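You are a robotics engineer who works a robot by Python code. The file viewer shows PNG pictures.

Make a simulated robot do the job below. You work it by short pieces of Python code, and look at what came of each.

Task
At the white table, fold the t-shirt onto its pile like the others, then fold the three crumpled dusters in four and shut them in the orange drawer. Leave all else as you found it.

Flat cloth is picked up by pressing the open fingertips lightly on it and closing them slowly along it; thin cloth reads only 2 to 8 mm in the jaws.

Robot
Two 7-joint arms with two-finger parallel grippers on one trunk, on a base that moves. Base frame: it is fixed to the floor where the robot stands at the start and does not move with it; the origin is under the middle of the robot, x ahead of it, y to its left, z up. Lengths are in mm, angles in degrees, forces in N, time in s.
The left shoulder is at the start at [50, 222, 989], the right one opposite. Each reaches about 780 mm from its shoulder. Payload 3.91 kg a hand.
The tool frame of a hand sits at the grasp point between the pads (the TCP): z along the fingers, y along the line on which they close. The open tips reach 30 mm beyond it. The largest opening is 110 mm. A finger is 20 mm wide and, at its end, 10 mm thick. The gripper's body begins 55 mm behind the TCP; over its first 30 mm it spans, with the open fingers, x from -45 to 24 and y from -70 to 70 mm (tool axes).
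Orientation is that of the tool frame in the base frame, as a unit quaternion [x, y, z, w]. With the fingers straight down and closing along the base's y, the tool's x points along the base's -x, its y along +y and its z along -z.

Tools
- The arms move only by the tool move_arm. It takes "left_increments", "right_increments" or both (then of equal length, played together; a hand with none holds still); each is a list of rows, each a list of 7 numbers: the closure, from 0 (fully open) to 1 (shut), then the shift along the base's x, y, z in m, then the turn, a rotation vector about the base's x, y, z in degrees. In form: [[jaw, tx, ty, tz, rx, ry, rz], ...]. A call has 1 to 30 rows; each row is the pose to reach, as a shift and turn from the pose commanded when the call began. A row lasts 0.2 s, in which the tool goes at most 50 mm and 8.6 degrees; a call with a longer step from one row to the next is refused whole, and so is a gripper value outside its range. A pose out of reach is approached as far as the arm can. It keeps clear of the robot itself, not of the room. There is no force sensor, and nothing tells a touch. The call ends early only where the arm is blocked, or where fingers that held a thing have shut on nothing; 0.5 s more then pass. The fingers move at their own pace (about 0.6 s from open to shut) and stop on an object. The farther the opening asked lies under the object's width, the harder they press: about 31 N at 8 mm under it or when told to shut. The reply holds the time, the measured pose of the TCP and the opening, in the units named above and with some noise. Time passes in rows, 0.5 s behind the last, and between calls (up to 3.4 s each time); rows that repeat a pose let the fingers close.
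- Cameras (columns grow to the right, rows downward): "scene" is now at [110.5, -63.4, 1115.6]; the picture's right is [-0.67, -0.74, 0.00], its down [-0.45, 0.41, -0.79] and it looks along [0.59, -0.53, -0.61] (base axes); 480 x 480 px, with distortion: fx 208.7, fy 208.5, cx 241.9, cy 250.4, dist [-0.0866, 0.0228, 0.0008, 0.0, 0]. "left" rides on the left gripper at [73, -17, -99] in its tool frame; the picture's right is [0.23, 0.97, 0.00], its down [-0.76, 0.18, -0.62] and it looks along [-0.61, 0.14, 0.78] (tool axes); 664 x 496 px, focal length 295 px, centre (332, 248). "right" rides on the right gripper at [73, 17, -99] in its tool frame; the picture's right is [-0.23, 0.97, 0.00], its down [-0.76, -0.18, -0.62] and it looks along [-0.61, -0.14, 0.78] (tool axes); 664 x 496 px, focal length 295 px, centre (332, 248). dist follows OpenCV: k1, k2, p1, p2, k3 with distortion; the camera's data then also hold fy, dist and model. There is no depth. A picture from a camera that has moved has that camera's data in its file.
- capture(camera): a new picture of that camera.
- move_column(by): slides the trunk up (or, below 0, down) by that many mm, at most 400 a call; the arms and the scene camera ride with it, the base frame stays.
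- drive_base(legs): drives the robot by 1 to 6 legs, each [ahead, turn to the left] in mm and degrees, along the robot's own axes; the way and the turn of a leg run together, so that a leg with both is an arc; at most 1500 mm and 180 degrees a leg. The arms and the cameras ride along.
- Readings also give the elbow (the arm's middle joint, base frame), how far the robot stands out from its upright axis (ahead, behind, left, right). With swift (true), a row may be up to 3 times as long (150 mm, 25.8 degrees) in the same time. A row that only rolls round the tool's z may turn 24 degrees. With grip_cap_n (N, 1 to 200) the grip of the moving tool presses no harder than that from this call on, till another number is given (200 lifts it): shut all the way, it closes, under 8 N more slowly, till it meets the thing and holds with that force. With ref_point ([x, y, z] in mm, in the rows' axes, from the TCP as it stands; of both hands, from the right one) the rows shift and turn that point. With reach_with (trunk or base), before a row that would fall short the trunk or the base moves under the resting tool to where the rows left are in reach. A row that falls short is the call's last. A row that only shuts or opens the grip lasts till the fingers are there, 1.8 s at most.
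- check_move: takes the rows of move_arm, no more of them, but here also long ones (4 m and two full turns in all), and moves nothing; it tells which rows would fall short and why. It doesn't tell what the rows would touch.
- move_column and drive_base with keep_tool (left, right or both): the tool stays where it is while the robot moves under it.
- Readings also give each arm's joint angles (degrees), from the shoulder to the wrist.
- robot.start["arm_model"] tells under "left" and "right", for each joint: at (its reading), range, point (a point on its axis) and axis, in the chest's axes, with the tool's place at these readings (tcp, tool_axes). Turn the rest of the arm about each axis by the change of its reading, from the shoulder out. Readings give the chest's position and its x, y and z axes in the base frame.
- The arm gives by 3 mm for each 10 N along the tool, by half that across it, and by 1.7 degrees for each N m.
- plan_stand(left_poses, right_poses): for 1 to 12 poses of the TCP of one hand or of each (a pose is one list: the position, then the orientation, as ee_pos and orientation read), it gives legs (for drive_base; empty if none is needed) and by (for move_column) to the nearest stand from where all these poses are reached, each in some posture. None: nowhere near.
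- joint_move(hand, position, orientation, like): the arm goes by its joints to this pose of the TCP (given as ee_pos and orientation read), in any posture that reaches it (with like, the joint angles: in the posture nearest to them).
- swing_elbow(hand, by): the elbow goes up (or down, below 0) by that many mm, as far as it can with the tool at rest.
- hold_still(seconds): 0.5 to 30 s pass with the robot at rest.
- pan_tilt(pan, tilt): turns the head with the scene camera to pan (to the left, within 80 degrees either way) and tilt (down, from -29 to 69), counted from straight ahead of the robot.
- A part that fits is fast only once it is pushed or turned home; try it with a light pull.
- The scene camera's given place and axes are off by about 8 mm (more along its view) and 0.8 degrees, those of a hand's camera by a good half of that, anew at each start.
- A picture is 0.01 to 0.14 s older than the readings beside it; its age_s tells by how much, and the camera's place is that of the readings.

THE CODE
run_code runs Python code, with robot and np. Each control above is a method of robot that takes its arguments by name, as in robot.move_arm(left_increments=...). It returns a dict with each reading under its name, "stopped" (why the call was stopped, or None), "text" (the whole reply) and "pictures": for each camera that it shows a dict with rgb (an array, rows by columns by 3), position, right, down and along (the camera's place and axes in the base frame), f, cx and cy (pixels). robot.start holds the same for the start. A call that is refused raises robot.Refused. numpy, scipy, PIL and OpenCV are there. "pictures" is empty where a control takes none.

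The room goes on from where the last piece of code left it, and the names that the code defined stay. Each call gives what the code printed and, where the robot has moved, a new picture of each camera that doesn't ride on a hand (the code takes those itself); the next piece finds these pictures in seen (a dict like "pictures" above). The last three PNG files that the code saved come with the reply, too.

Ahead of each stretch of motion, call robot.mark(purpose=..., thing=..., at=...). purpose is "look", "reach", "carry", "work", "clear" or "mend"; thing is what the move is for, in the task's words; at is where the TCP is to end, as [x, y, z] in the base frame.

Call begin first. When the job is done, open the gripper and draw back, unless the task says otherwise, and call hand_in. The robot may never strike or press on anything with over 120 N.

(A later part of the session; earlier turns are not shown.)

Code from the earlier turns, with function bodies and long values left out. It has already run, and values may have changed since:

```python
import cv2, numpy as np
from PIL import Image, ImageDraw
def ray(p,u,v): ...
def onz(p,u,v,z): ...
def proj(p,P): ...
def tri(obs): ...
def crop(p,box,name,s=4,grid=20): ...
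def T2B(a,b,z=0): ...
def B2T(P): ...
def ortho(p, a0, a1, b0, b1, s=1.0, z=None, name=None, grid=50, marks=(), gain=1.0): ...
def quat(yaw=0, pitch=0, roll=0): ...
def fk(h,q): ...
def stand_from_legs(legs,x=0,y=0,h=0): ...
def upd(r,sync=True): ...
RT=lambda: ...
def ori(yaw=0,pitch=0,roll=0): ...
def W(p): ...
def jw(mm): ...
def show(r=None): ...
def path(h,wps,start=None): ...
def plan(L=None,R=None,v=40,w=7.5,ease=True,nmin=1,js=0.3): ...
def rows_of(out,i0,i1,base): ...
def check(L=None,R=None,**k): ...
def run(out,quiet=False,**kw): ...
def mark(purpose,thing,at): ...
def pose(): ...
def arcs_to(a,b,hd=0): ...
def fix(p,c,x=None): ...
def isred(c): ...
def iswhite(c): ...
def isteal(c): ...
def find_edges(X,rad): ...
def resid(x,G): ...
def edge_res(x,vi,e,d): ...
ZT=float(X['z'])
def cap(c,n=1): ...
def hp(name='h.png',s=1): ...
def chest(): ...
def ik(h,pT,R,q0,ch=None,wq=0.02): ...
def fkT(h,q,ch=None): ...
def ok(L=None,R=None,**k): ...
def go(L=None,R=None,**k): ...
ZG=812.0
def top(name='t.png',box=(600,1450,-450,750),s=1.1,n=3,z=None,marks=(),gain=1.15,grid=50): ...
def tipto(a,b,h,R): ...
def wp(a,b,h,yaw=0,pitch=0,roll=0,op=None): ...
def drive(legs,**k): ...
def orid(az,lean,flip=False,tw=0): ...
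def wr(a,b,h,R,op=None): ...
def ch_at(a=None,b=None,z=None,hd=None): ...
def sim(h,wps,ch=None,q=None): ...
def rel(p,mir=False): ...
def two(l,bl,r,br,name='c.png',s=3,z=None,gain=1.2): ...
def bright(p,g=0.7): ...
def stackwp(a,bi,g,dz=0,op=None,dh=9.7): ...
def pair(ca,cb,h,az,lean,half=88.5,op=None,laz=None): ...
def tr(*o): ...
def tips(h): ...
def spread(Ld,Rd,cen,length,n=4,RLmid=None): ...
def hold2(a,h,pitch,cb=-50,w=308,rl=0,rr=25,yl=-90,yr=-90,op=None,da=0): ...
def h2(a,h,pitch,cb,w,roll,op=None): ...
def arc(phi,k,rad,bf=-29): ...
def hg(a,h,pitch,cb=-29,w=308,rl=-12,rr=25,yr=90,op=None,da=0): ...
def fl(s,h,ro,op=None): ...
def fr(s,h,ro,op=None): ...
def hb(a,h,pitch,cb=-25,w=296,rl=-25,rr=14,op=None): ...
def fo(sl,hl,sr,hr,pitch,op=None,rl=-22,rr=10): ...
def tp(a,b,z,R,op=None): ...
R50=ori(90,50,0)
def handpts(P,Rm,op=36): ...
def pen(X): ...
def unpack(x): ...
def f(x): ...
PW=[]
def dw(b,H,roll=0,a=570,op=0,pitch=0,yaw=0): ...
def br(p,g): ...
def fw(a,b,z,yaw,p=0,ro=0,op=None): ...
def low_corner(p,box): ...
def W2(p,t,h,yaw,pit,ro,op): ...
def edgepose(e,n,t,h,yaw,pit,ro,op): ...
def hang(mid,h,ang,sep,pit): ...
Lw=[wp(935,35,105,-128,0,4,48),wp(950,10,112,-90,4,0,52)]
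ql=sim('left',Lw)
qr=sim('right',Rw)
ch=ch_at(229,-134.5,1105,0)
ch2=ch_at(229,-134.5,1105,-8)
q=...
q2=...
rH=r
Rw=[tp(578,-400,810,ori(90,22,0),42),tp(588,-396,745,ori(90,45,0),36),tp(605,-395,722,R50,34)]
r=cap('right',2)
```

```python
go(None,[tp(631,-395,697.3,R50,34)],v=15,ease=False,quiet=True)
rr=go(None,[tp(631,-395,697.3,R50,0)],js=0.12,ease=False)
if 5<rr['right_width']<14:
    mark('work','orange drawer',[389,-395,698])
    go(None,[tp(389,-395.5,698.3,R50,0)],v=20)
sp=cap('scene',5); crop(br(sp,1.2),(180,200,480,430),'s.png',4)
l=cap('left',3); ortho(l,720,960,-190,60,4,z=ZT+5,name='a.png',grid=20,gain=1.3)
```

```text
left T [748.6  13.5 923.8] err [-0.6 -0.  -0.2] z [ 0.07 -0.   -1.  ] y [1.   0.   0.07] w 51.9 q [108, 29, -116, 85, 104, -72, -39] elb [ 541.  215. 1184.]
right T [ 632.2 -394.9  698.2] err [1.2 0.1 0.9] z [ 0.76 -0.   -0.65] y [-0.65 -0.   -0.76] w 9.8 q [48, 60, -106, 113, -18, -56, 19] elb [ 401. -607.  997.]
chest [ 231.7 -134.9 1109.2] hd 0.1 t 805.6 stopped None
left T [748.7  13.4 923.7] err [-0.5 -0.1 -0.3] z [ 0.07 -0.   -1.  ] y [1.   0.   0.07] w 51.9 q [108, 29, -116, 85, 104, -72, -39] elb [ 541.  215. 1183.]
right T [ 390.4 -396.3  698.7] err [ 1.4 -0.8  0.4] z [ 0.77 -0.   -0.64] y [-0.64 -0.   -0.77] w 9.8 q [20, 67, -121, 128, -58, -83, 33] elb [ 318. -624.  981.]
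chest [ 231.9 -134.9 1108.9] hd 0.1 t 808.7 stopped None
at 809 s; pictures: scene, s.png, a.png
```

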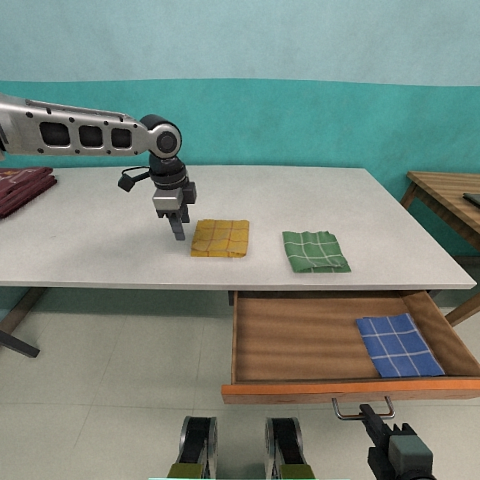

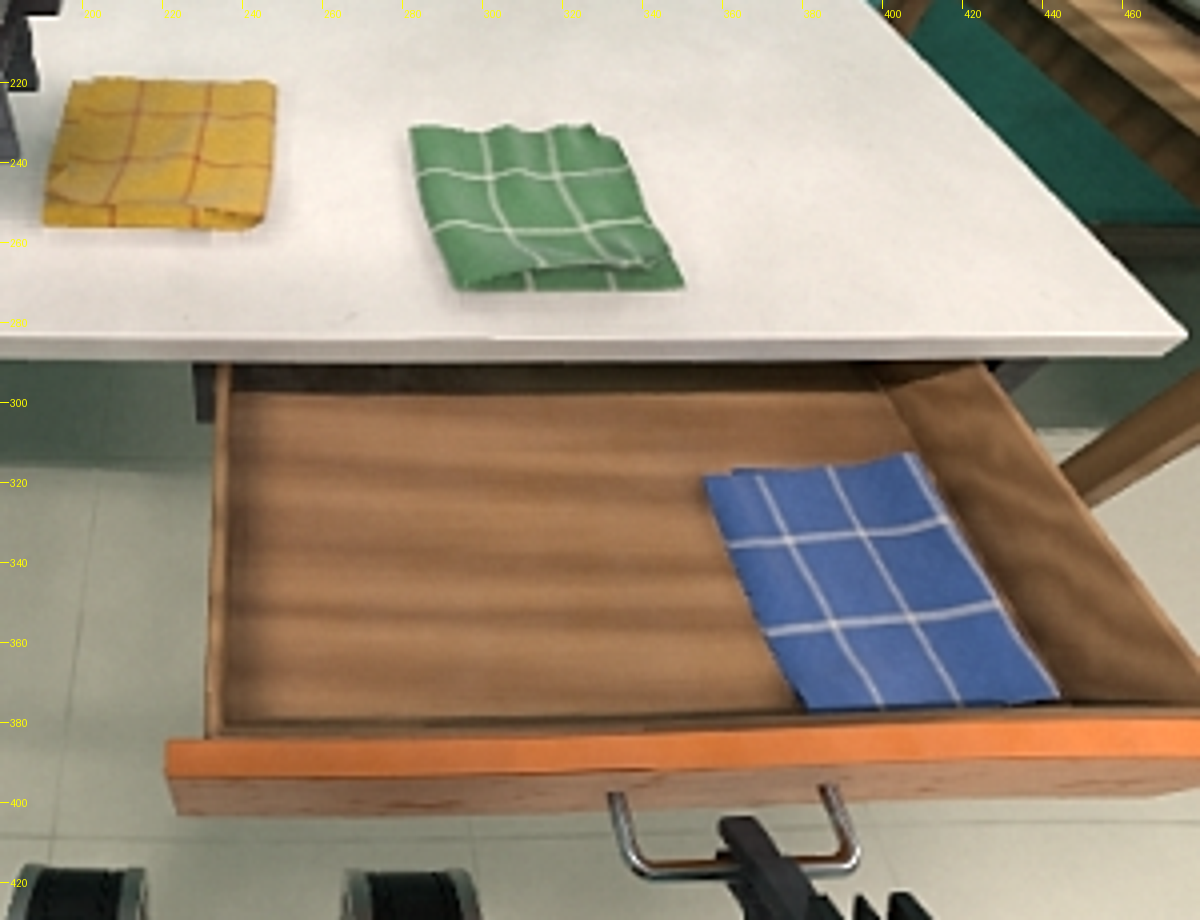

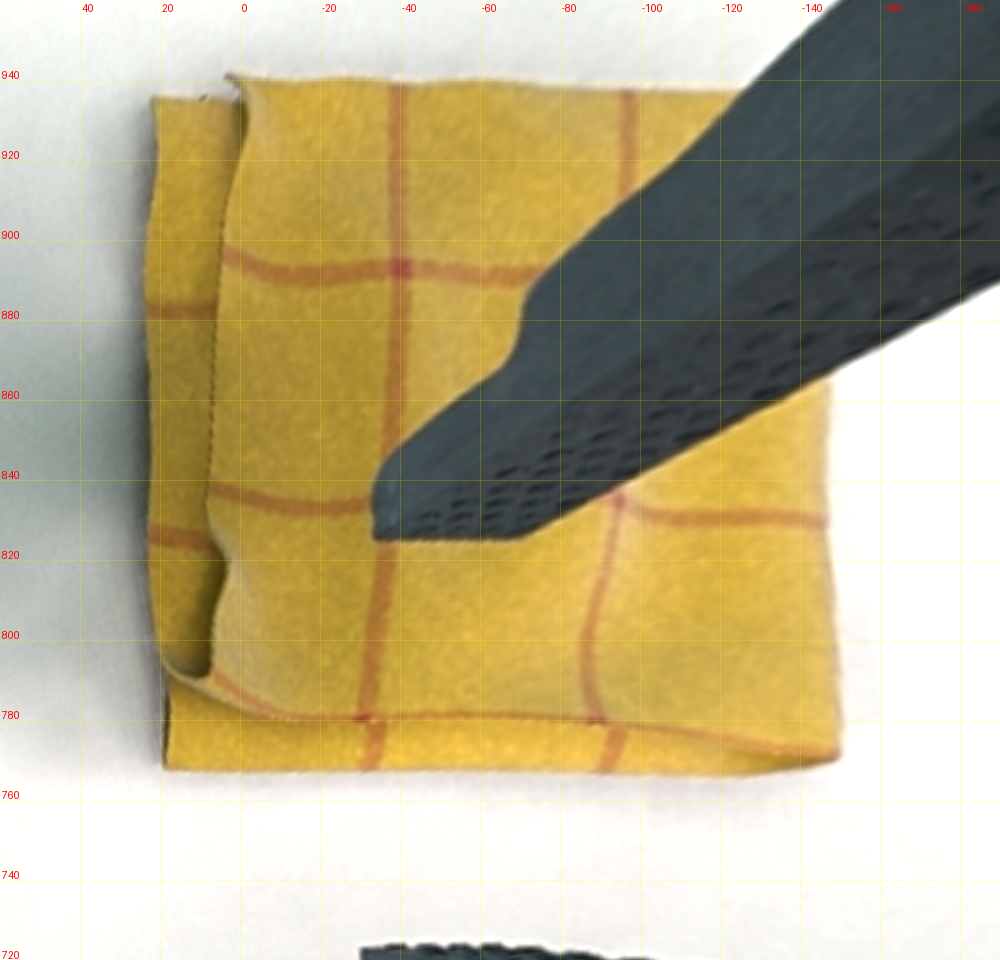

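```python
Rw=[tp(389,-395.5,698.3,R50,34),tp(364,-399,720,R50,36)]+[(P,R_,42) for P,R_,_ in PW[1:-2]]+[(PW[-2][0]+[-5,0,8],PW[-2][1],43),wp(735,-420,82,35,-2,-4,45),wp(770,-250,72,72,2,0,47),wp(785,-127,38,90,3,0,48)]
sim('right',Rw[-5:],q=np.array([57,73,-80,115,49,-109,10.]))
n=len(Rw); t0=tips('left')
Lw=[wp(t0[0],t0[1],t0[2],-90,4,0,52)]*(n-3)+[wp(760,9,100,-90,4,0,53),wp(776,2,70,-90,3,0,54),wp(790,-3,42,-90,2.7,0,55)]
kw=dict(v=[15,20]+[42]*(n-3)+[34],js=0.2,w=8)
mark('reach','yellow duster',[785,-127,ZG+38])
go(Lw,Rw,**kw)
l=cap('left',3); r=cap('right',3)
two(l,(740,860,-70,40),r,(740,860,-170,-60),s=5.5,z=ZT+4,gain=1.4)
l,r=hp()
```

```text
right [ 612. -563.  831.] [  60   65  -74  100   60 -109   10] err 0.0 elb [ 412. -617. 1042.] wr [ 656. -472.  992.]
right [ 691. -535.  857.] [  66   55  -68   83   67 -106   11] err 0.0 elb [ 455. -590. 1040.] wr [ 724. -485. 1037.]
right [ 736. -418.  894.] [  70   44  -64   84   72 -103   -1] err 0.0 elb [ 498. -552. 1041.] wr [ 743. -405. 1083.]
right [ 769. -250.  884.] [ 74  22 -70  74  70 -97 -24] err 0.0 elb [ 557. -449. 1037.] wr [ 762. -250. 1074.]
right [ 783. -127.  850.] [ 75  -1 -75  51  67 -90 -41] err 0.0 elb [ 571. -333. 1038.] wr [ 773. -127. 1040.]
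left T [789.5  -3.2 854.9] err [ 0.9 -0.2  0.9] z [ 0.05  0.   -1.  ] y [1.   0.   0.05] w 55.0 q [96, 20, -115, 67, 103, -69, -46] elb [ 567.  171. 1132.]
right T [ 784.2 -127.1  850.7] err [ 0.7 -0.1  0.7] z [ 0.05  0.   -1.  ] y [-1.    0.   -0.05] w 47.6 q [75, -1, -74, 50, 65, -90, -41] elb [ 570. -332. 1035.]
chest [ 231.7 -135.  1108.8] hd 0.1 t 816.6 stopped None
at 817 s; pictures: scene, b.png, c.png, h.png
```

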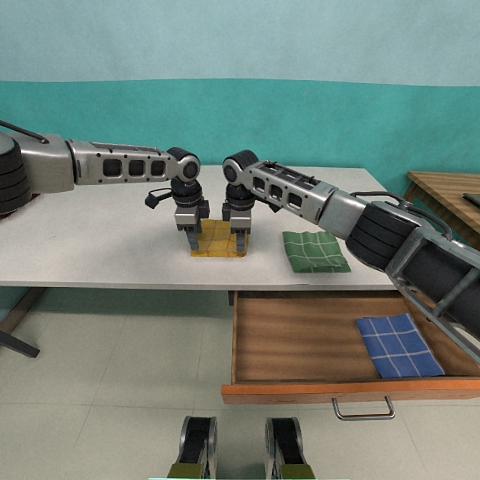

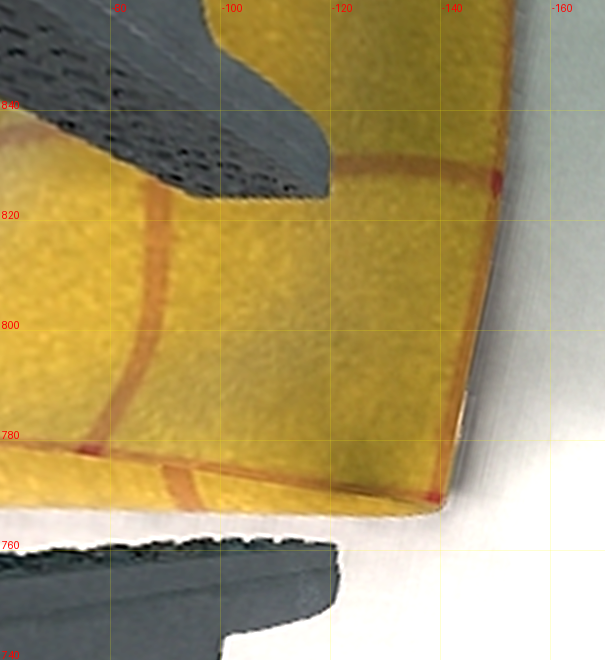

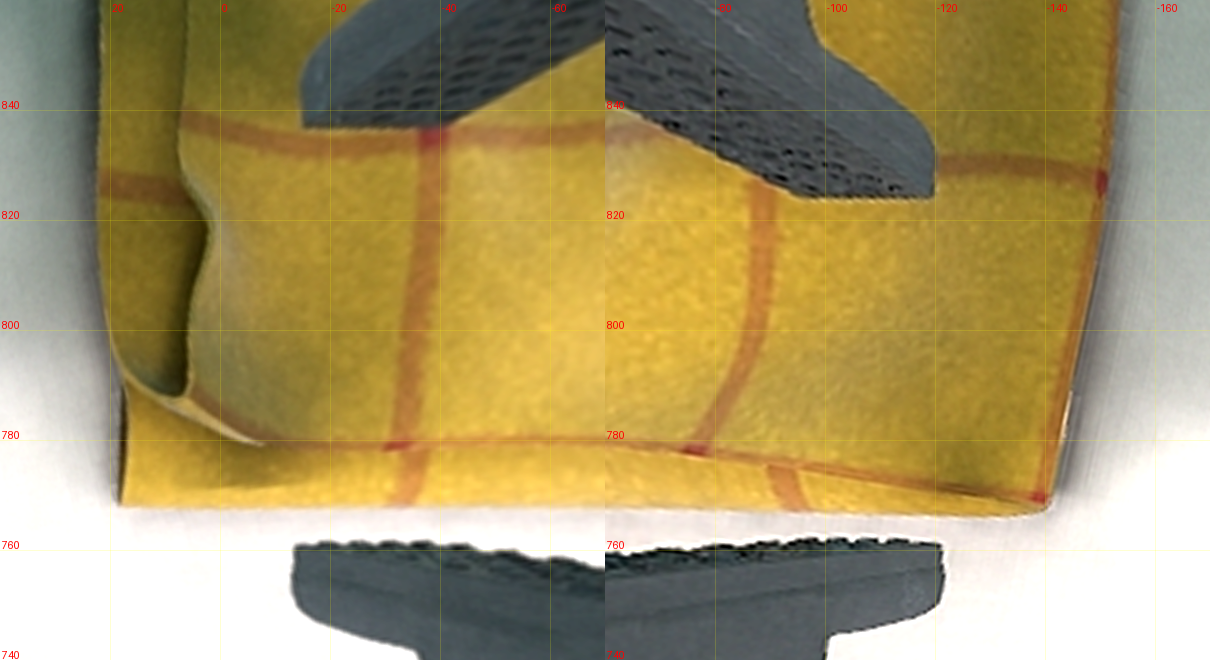

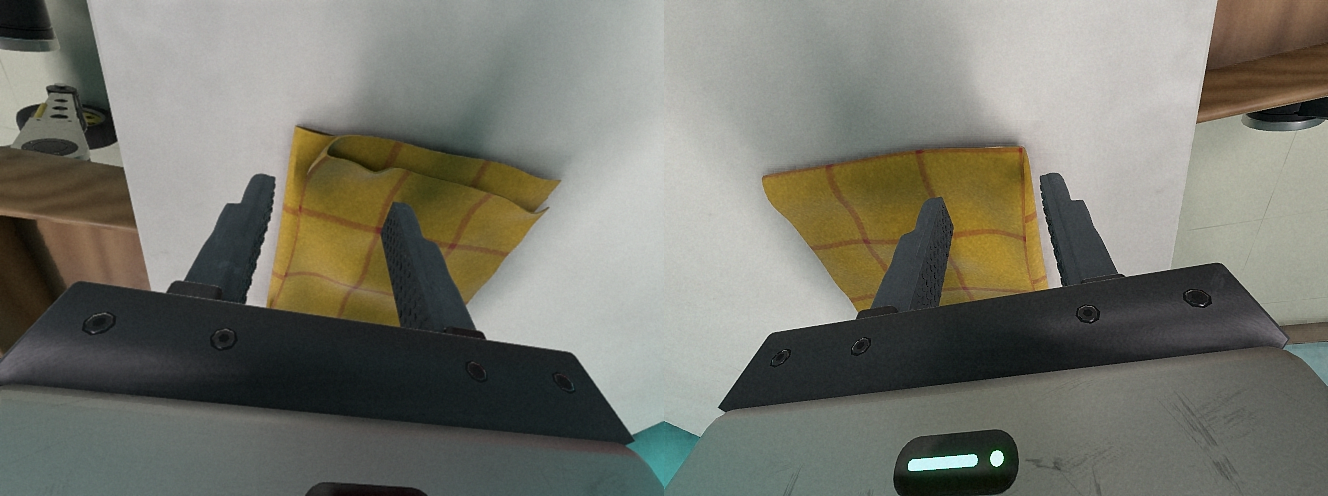

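```python
mark('reach','yellow duster',[790,-2,ZG-4])
go([wp(790,-2,18,-90,2.7,0,55),wp(790,-2,-4,-90,2.7,0,55)],[wp(785,-125,18,90,3,0,48),wp(785,-125,-4,90,3,0,48)],v=[20,10],ease=False,quiet=True)
mark('work','yellow duster',[813,-2,ZG-3])
go([wp(800,-2,-4,-90,4,0,35),wp(807.5,-2,-3.8,-90,6,0,20),wp(813.5,-2,-3,-90,7,0,8),wp(813.5,-2,-2,-90,7,0,0)],
   [wp(793,-125,-4,90,4.2,0,32),wp(799,-125,-3.8,90,6,0,20),wp(805,-125,-3,90,7,0,8),wp(805,-125,-2,90,7,0,0)],js=0.05,ease=False)
l=cap('left',3); r=cap('right',3)
crop(br(l,1.5),(240,90,520,330),'a.png',4); crop(br(r,1.5),(140,90,420,330),'b.png',4)
```

```text
left T [809.9  -3.3 813.4] err [ 0.1 -1.3  3.6] z [ 0.12 -0.01 -0.99] y [ 0.99 -0.    0.12] w 7.4 q [91, 17, -117, 61, 100, -62, -47] elb [ 571.  157. 1107.]
right T [ 801.6 -123.7  812.9] err [0.3 1.3 3.1] z [ 0.12  0.   -0.99] y [-0.99 -0.   -0.12] w 7.0 q [72, -4, -75, 43, 61, -82, -44] elb [ 565. -317. 1022.]
chest [ 230.8 -135.  1108.7] hd 0.1 t 825.0 stopped None
at 825 s; pictures: scene, a.png, b.png
```

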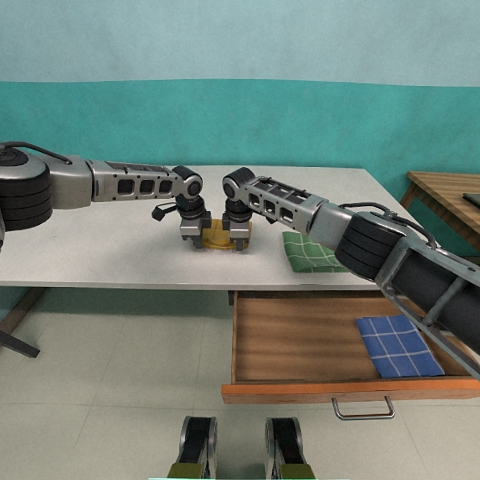

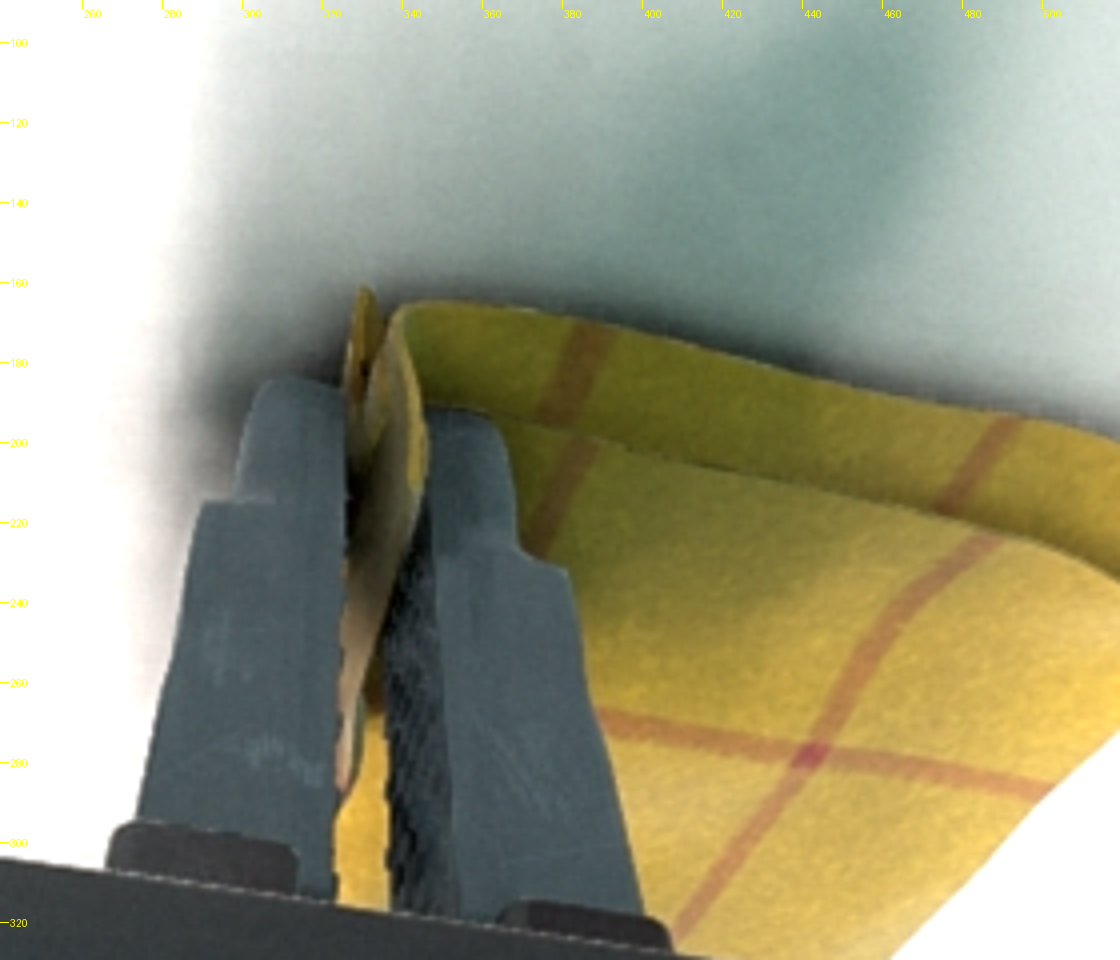

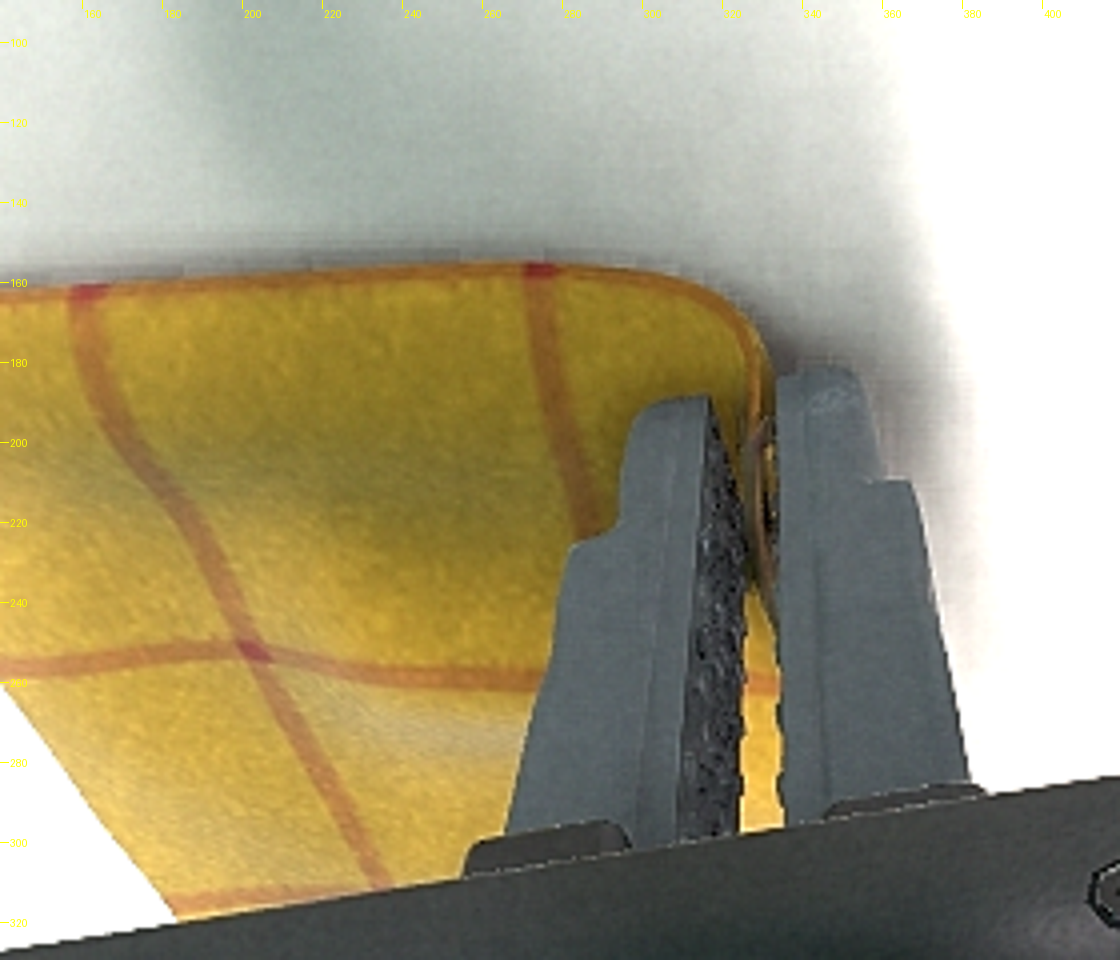

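```python
mark('carry','yellow duster',[795,-10,ZG+160])
Lw=[wp(814,-2,16,-90,7,0,0),wp(824,-4,85,-90,7,0,0),wp(795,-10,162,-90,3,0,0)]
Rw=[wp(807,-125,16,90,7,0,0),wp(821,-127,85,90,8,0,0),wp(795,-133,162,90,3,0,0)]
go(Lw,Rw,v=[10,22,24])
l,r=hp()
sp=cap('scene',6); crop(br(sp,1.3),(160,140,300,280),'s.png',7)
```

```text
left T [794.1  -9.9 974.7] err [0.6 0.1 0.7] z [ 0.05  0.   -1.  ] y [ 1.   -0.    0.05] w 4.3 q [108, 19, -112, 65, 111, -81, -48] elb [ 557.  166. 1191.]
right T [ 793.8 -133.4  974.3] err [ 0.4 -0.4  0.3] z [ 0.06 -0.   -1.  ] y [-1.    0.   -0.06] w 3.5 q [87, -2, -69, 48, 71, -102, -43] elb [ 579. -327. 1102.]
chest [ 231.8 -134.8 1109.1] hd 0.1 t 827.6 stopped None
at 830 s; pictures: scene, h.png, s.png
```

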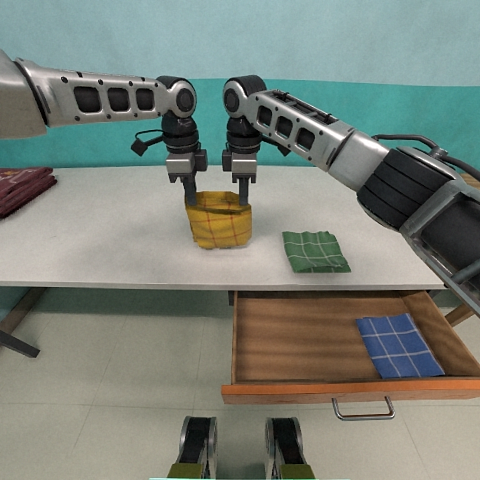

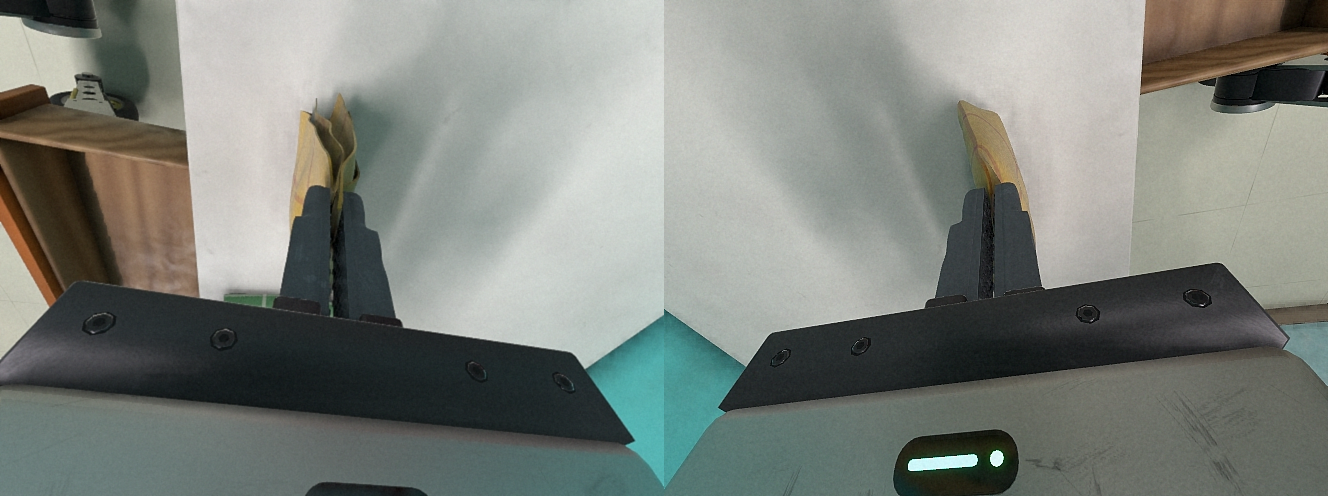

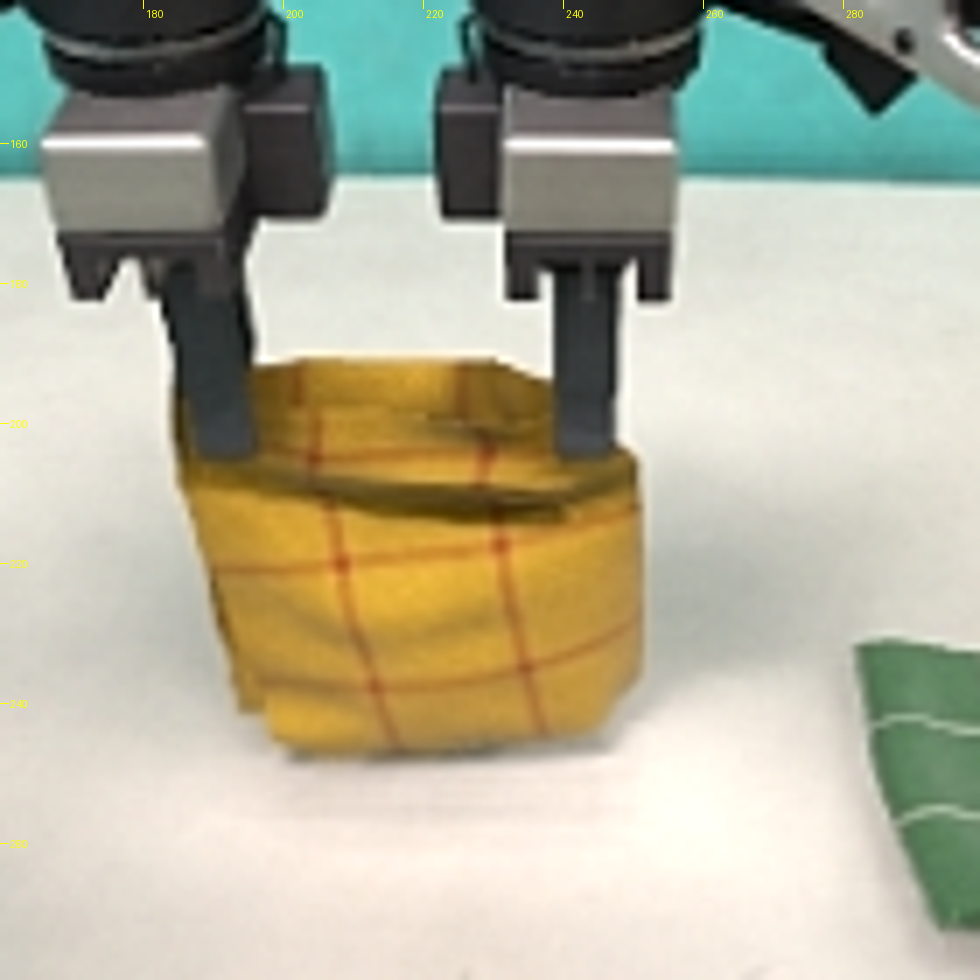

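```python
l=cap('left',4); r=cap('right',4)
crop(br(l,1.6),(260,70,400,310),'a.png',5); crop(br(r,1.5),(270,80,400,310),'b.png',5)
sp=cap('scene',12); crop(br(sp,1.5),(175,180,265,260),'s.png',12)
```

```text
at 830 s; pictures: a.png, b.png, s.png
```

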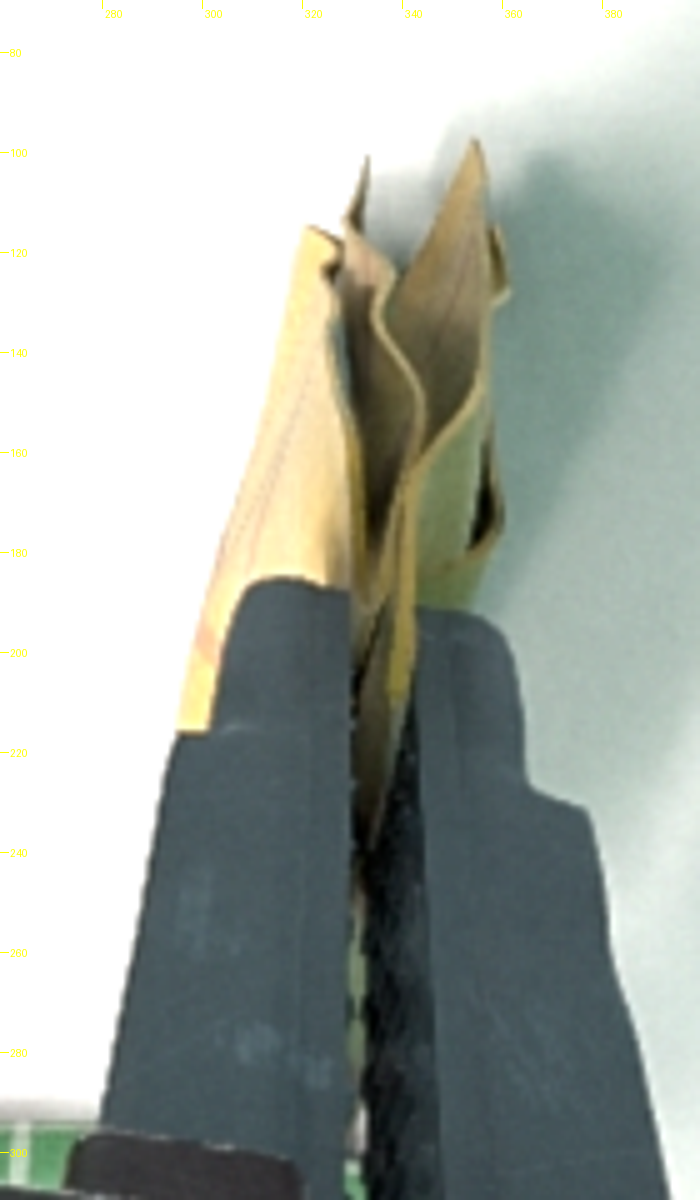

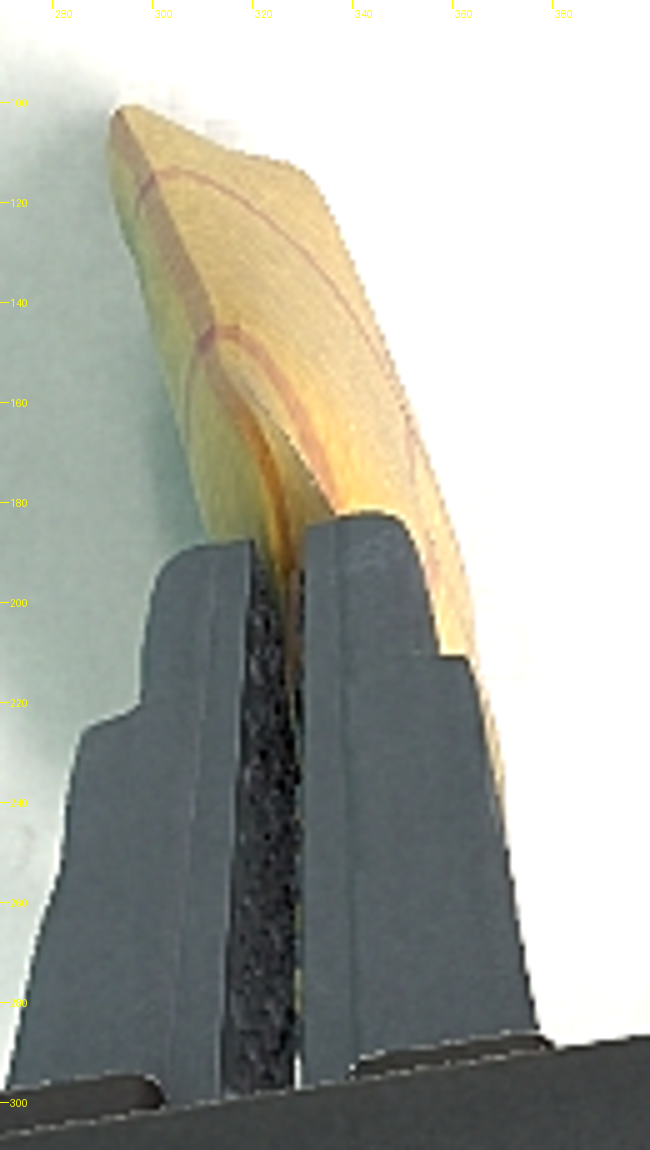

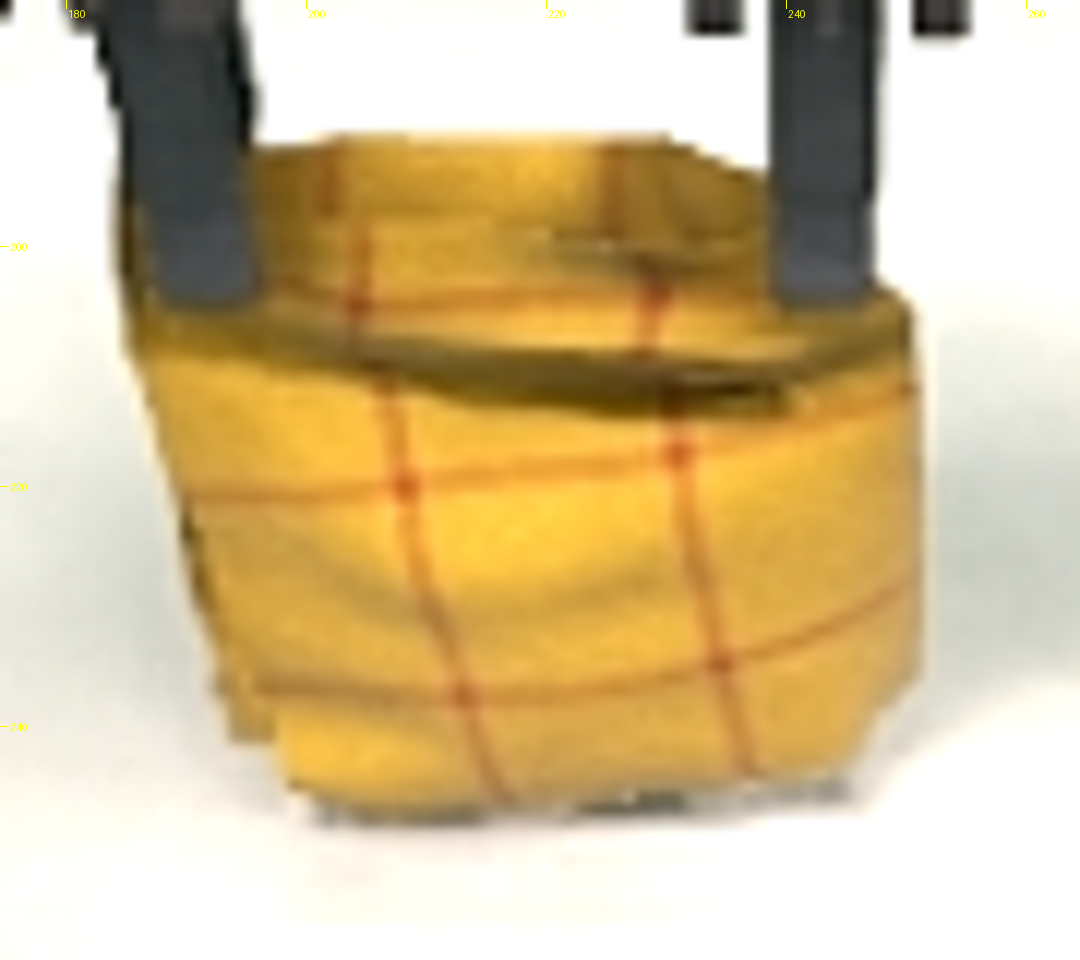

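```python
tr((l,354.5,97),(sp,194,241)); tr((l,321.5,115),(sp,199,245)); tr((r,294,101),(sp,251,236.5))
ortho(sp,400,780,-700,-60,1.7,z=644,name='a.png',grid=20,gain=1.2)
ortho(sp,400,780,-700,-60,1.7,z=740,name='b.png',grid=20,gain=1.2)
```

```text
[818.  12.  15.] [[-0.1, -0.4], [0.1, -0.0]]
[794.  -7.  21.] [[0.2, 0.5], [-0.1, 0.1]]
[ 829. -159.   26.] [[-0.0, -0.0], [-0.0, 0.0]]
at 830 s; pictures: a.png, b.png
```

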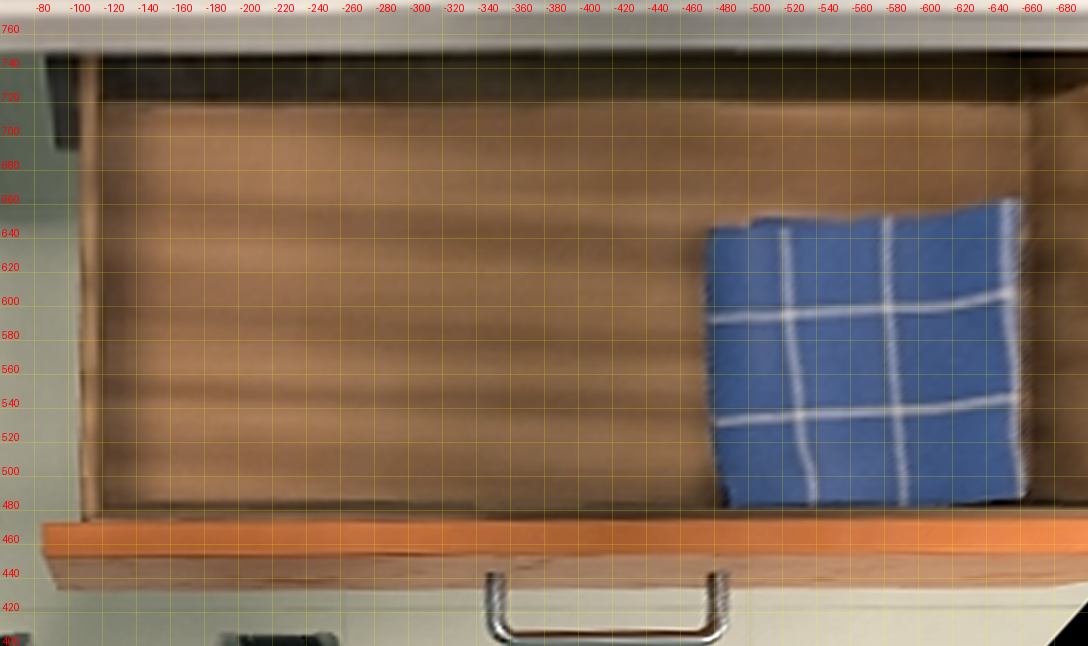

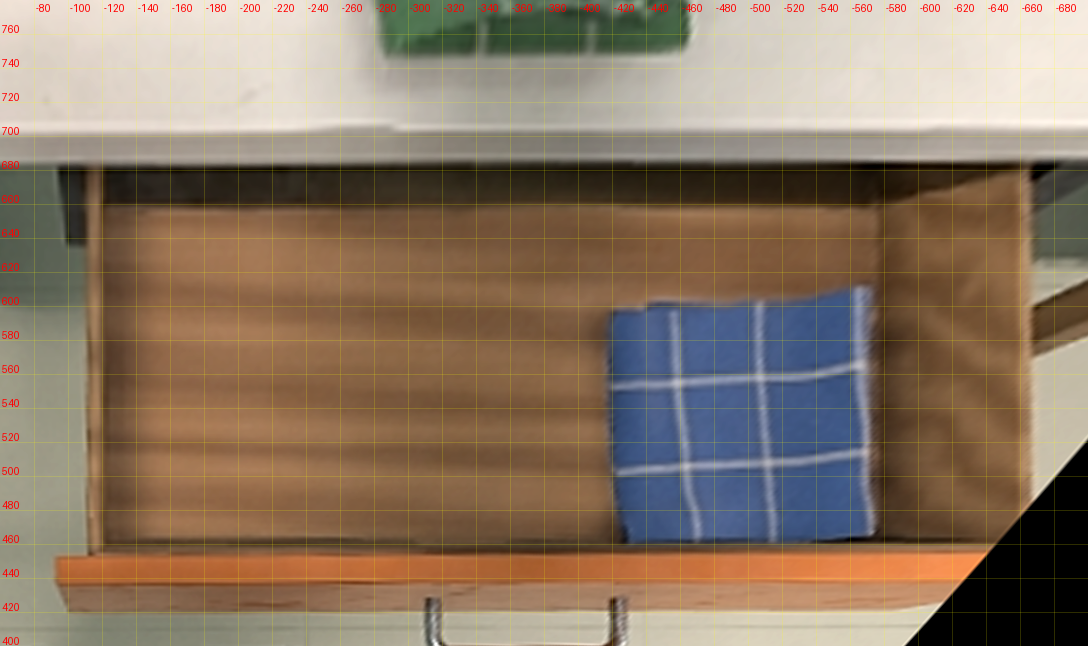

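```python
F0=644-782
pts=[(722,-58,165,2),(657,-120,155,0),(637,-149,105,0),(641,-152,F0+175,0),(634,-152,F0+148,0),(608,-152,F0+118,-3),(575,-152,F0+78,-8),(546,-152,F0+39,-15),(530,-152,F0+14,-21)]
Lw=[wp(a,b,h,-90,p,0,0) for a,b,h,p in pts]; Rw=[wp(a,b-123,h,90,p,0,0) for a,b,h,p in pts]
sim('left',Lw[-2:]); sim('right',Rw[-2:])
mark('carry','yellow duster',[540,-152,686])
go(Lw,Rw,v=[28,30,26,24,16,18,20,18,12])
l=cap('left',2); r=cap('right',2)
crop(br(l,1.7),(240,60,560,330),'a.png',3.5); crop(br(r,1.7),(100,60,420,330),'b.png',3.5)
sp=cap('scene',4); crop(br(sp,1.3),(200,230,400,420),'s.png',5)
```

```text
left [ 554. -152.  712.] [  82    3 -123   86  100  -59  -11] err 0.0 elb [ 575.   87. 1055.] wr [ 603. -152.  896.]
left [ 541. -152.  686.] [  76    2 -122   80  104  -61  -18] err 0.0 elb [ 568.   83. 1026.] wr [ 609. -152.  863.]
right [ 554. -275.  712.] [ 51  38 -83 104  70 -87 -25] err 0.0 elb [ 474. -526.  955.] wr [ 603. -275.  896.]
right [ 541. -275.  686.] [ 48  36 -83  97  73 -86 -29] err 0.0 elb [ 472. -516.  943.] wr [ 609. -275.  863.]
left T [ 541.5 -153.1  687.8] err [ 0.7 -1.1  1.8] z [-0.35 -0.   -0.94] y [ 0.94  0.   -0.35] w 3.9 q [77, 2, -123, 80, 105, -60, -18] elb [ 569.   80. 1031.]
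right T [ 541.1 -274.7  686.6] err [0.4 0.3 0.6] z [-0.36  0.   -0.93] y [-0.93 -0.    0.36] w 3.5 q [55, 36, -93, 97, 78, -81, -28] elb [ 488. -517.  964.]
chest [ 231.5 -134.9 1108.9] hd 0.1 t 835.1 stopped None
at 835 s; pictures: scene, a.png, b.png, s.png
```

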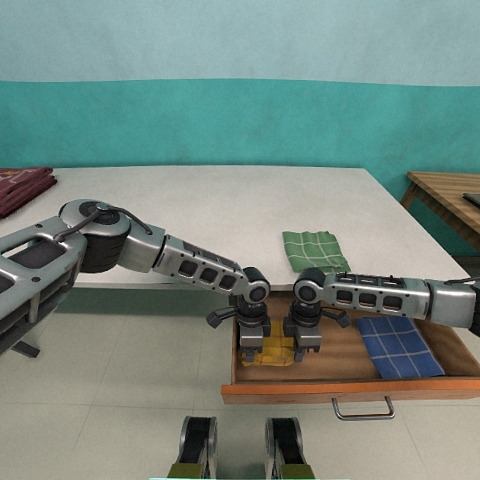

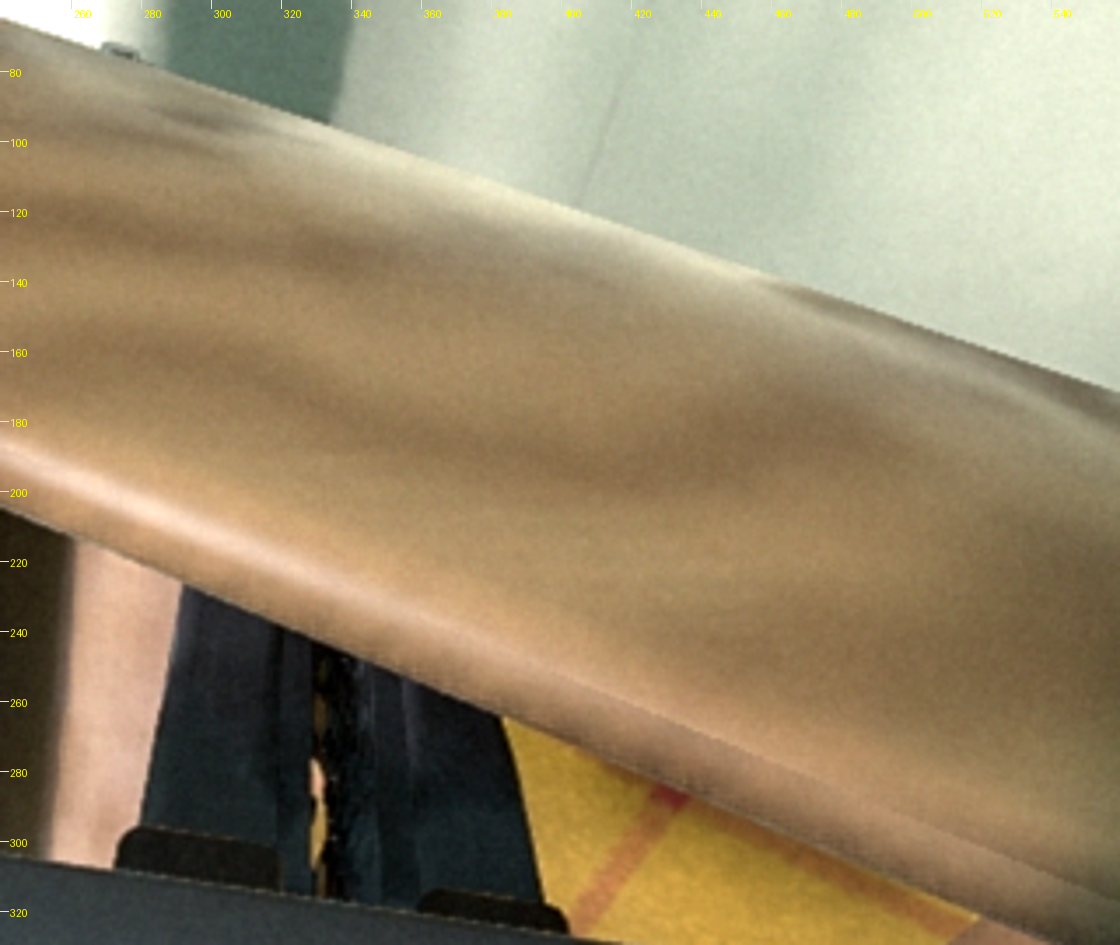

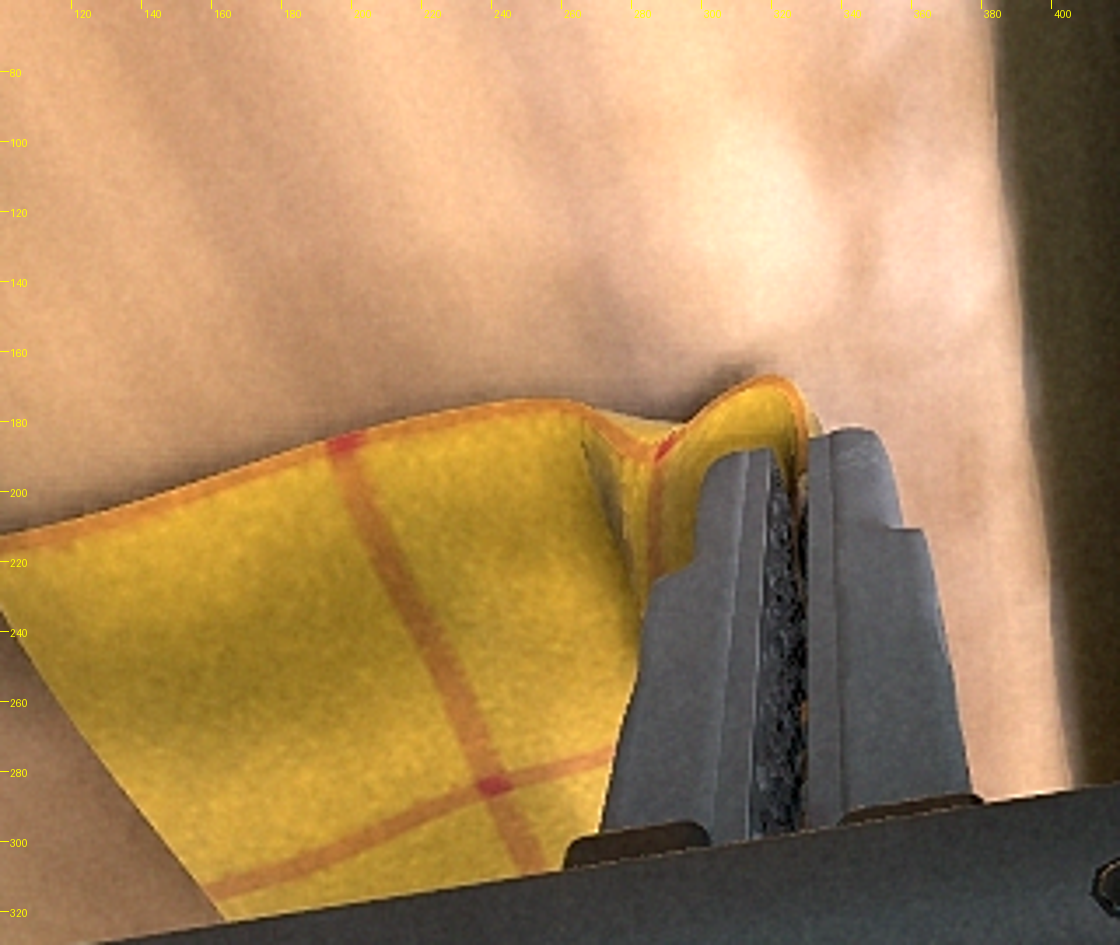

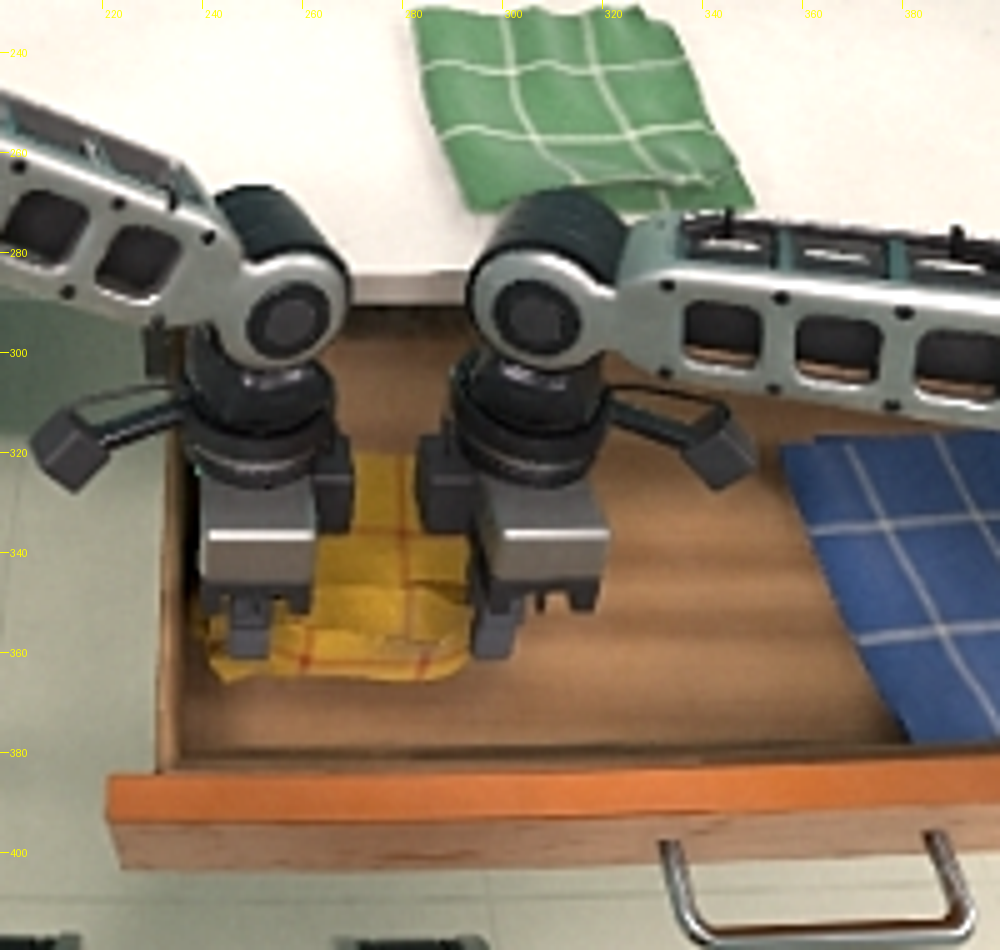

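```python
go([wp(519,-153,F0+8,-90,-21,0,0)],[wp(517,-276,F0+8,90,-21,0,0)],v=8,ease=False)
mark('clear','yellow duster',[515,-153,686])
go([wp(504,-153,F0+14,-90,-21,0,34)],[wp(502,-276,F0+14,90,-21,0,34)],js=0.1,ease=False)
l=cap('left',2); r=cap('right',2)
crop(br(r,1.5),(100,60,440,330),'b.png',3.2)
sp=cap('scene',6); crop(br(sp,1.3),(220,300,320,400),'s.png',10)
```

```text
left T [ 532.  -154.1  683.6] err [ 2.3 -1.1  3.6] z [-0.35 -0.   -0.94] y [ 0.94  0.   -0.35] w 3.9 q [77, 1, -125, 82, 105, -58, -16] elb [ 569.   77. 1032.]
right T [ 528.7 -275.4  681.2] err [1.  0.6 1.2] z [-0.36  0.   -0.93] y [-0.93 -0.    0.36] w 3.5 q [54, 37, -93, 99, 76, -80, -26] elb [ 483. -521.  962.]
chest [ 231.5 -134.8 1109.8] hd 0.1 t 836.0 stopped None
left T [ 516.  -153.7  688.5] err [ 1.2 -0.7  2.5] z [-0.36  0.   -0.93] y [ 0.93  0.   -0.36] w 34.3 q [78, 1, -125, 86, 104, -57, -13] elb [ 571.   79. 1036.]
right T [ 513.2 -276.4  686.2] err [ 0.5 -0.4  0.2] z [-0.36  0.   -0.93] y [-0.93 -0.    0.36] w 33.5 q [55, 39, -95, 103, 76, -79, -24] elb [ 481. -528.  966.]
chest [ 231.6 -134.9 1108.6] hd 0.1 t 837.5 stopped None
at 838 s; pictures: scene, b.png, s.png
```

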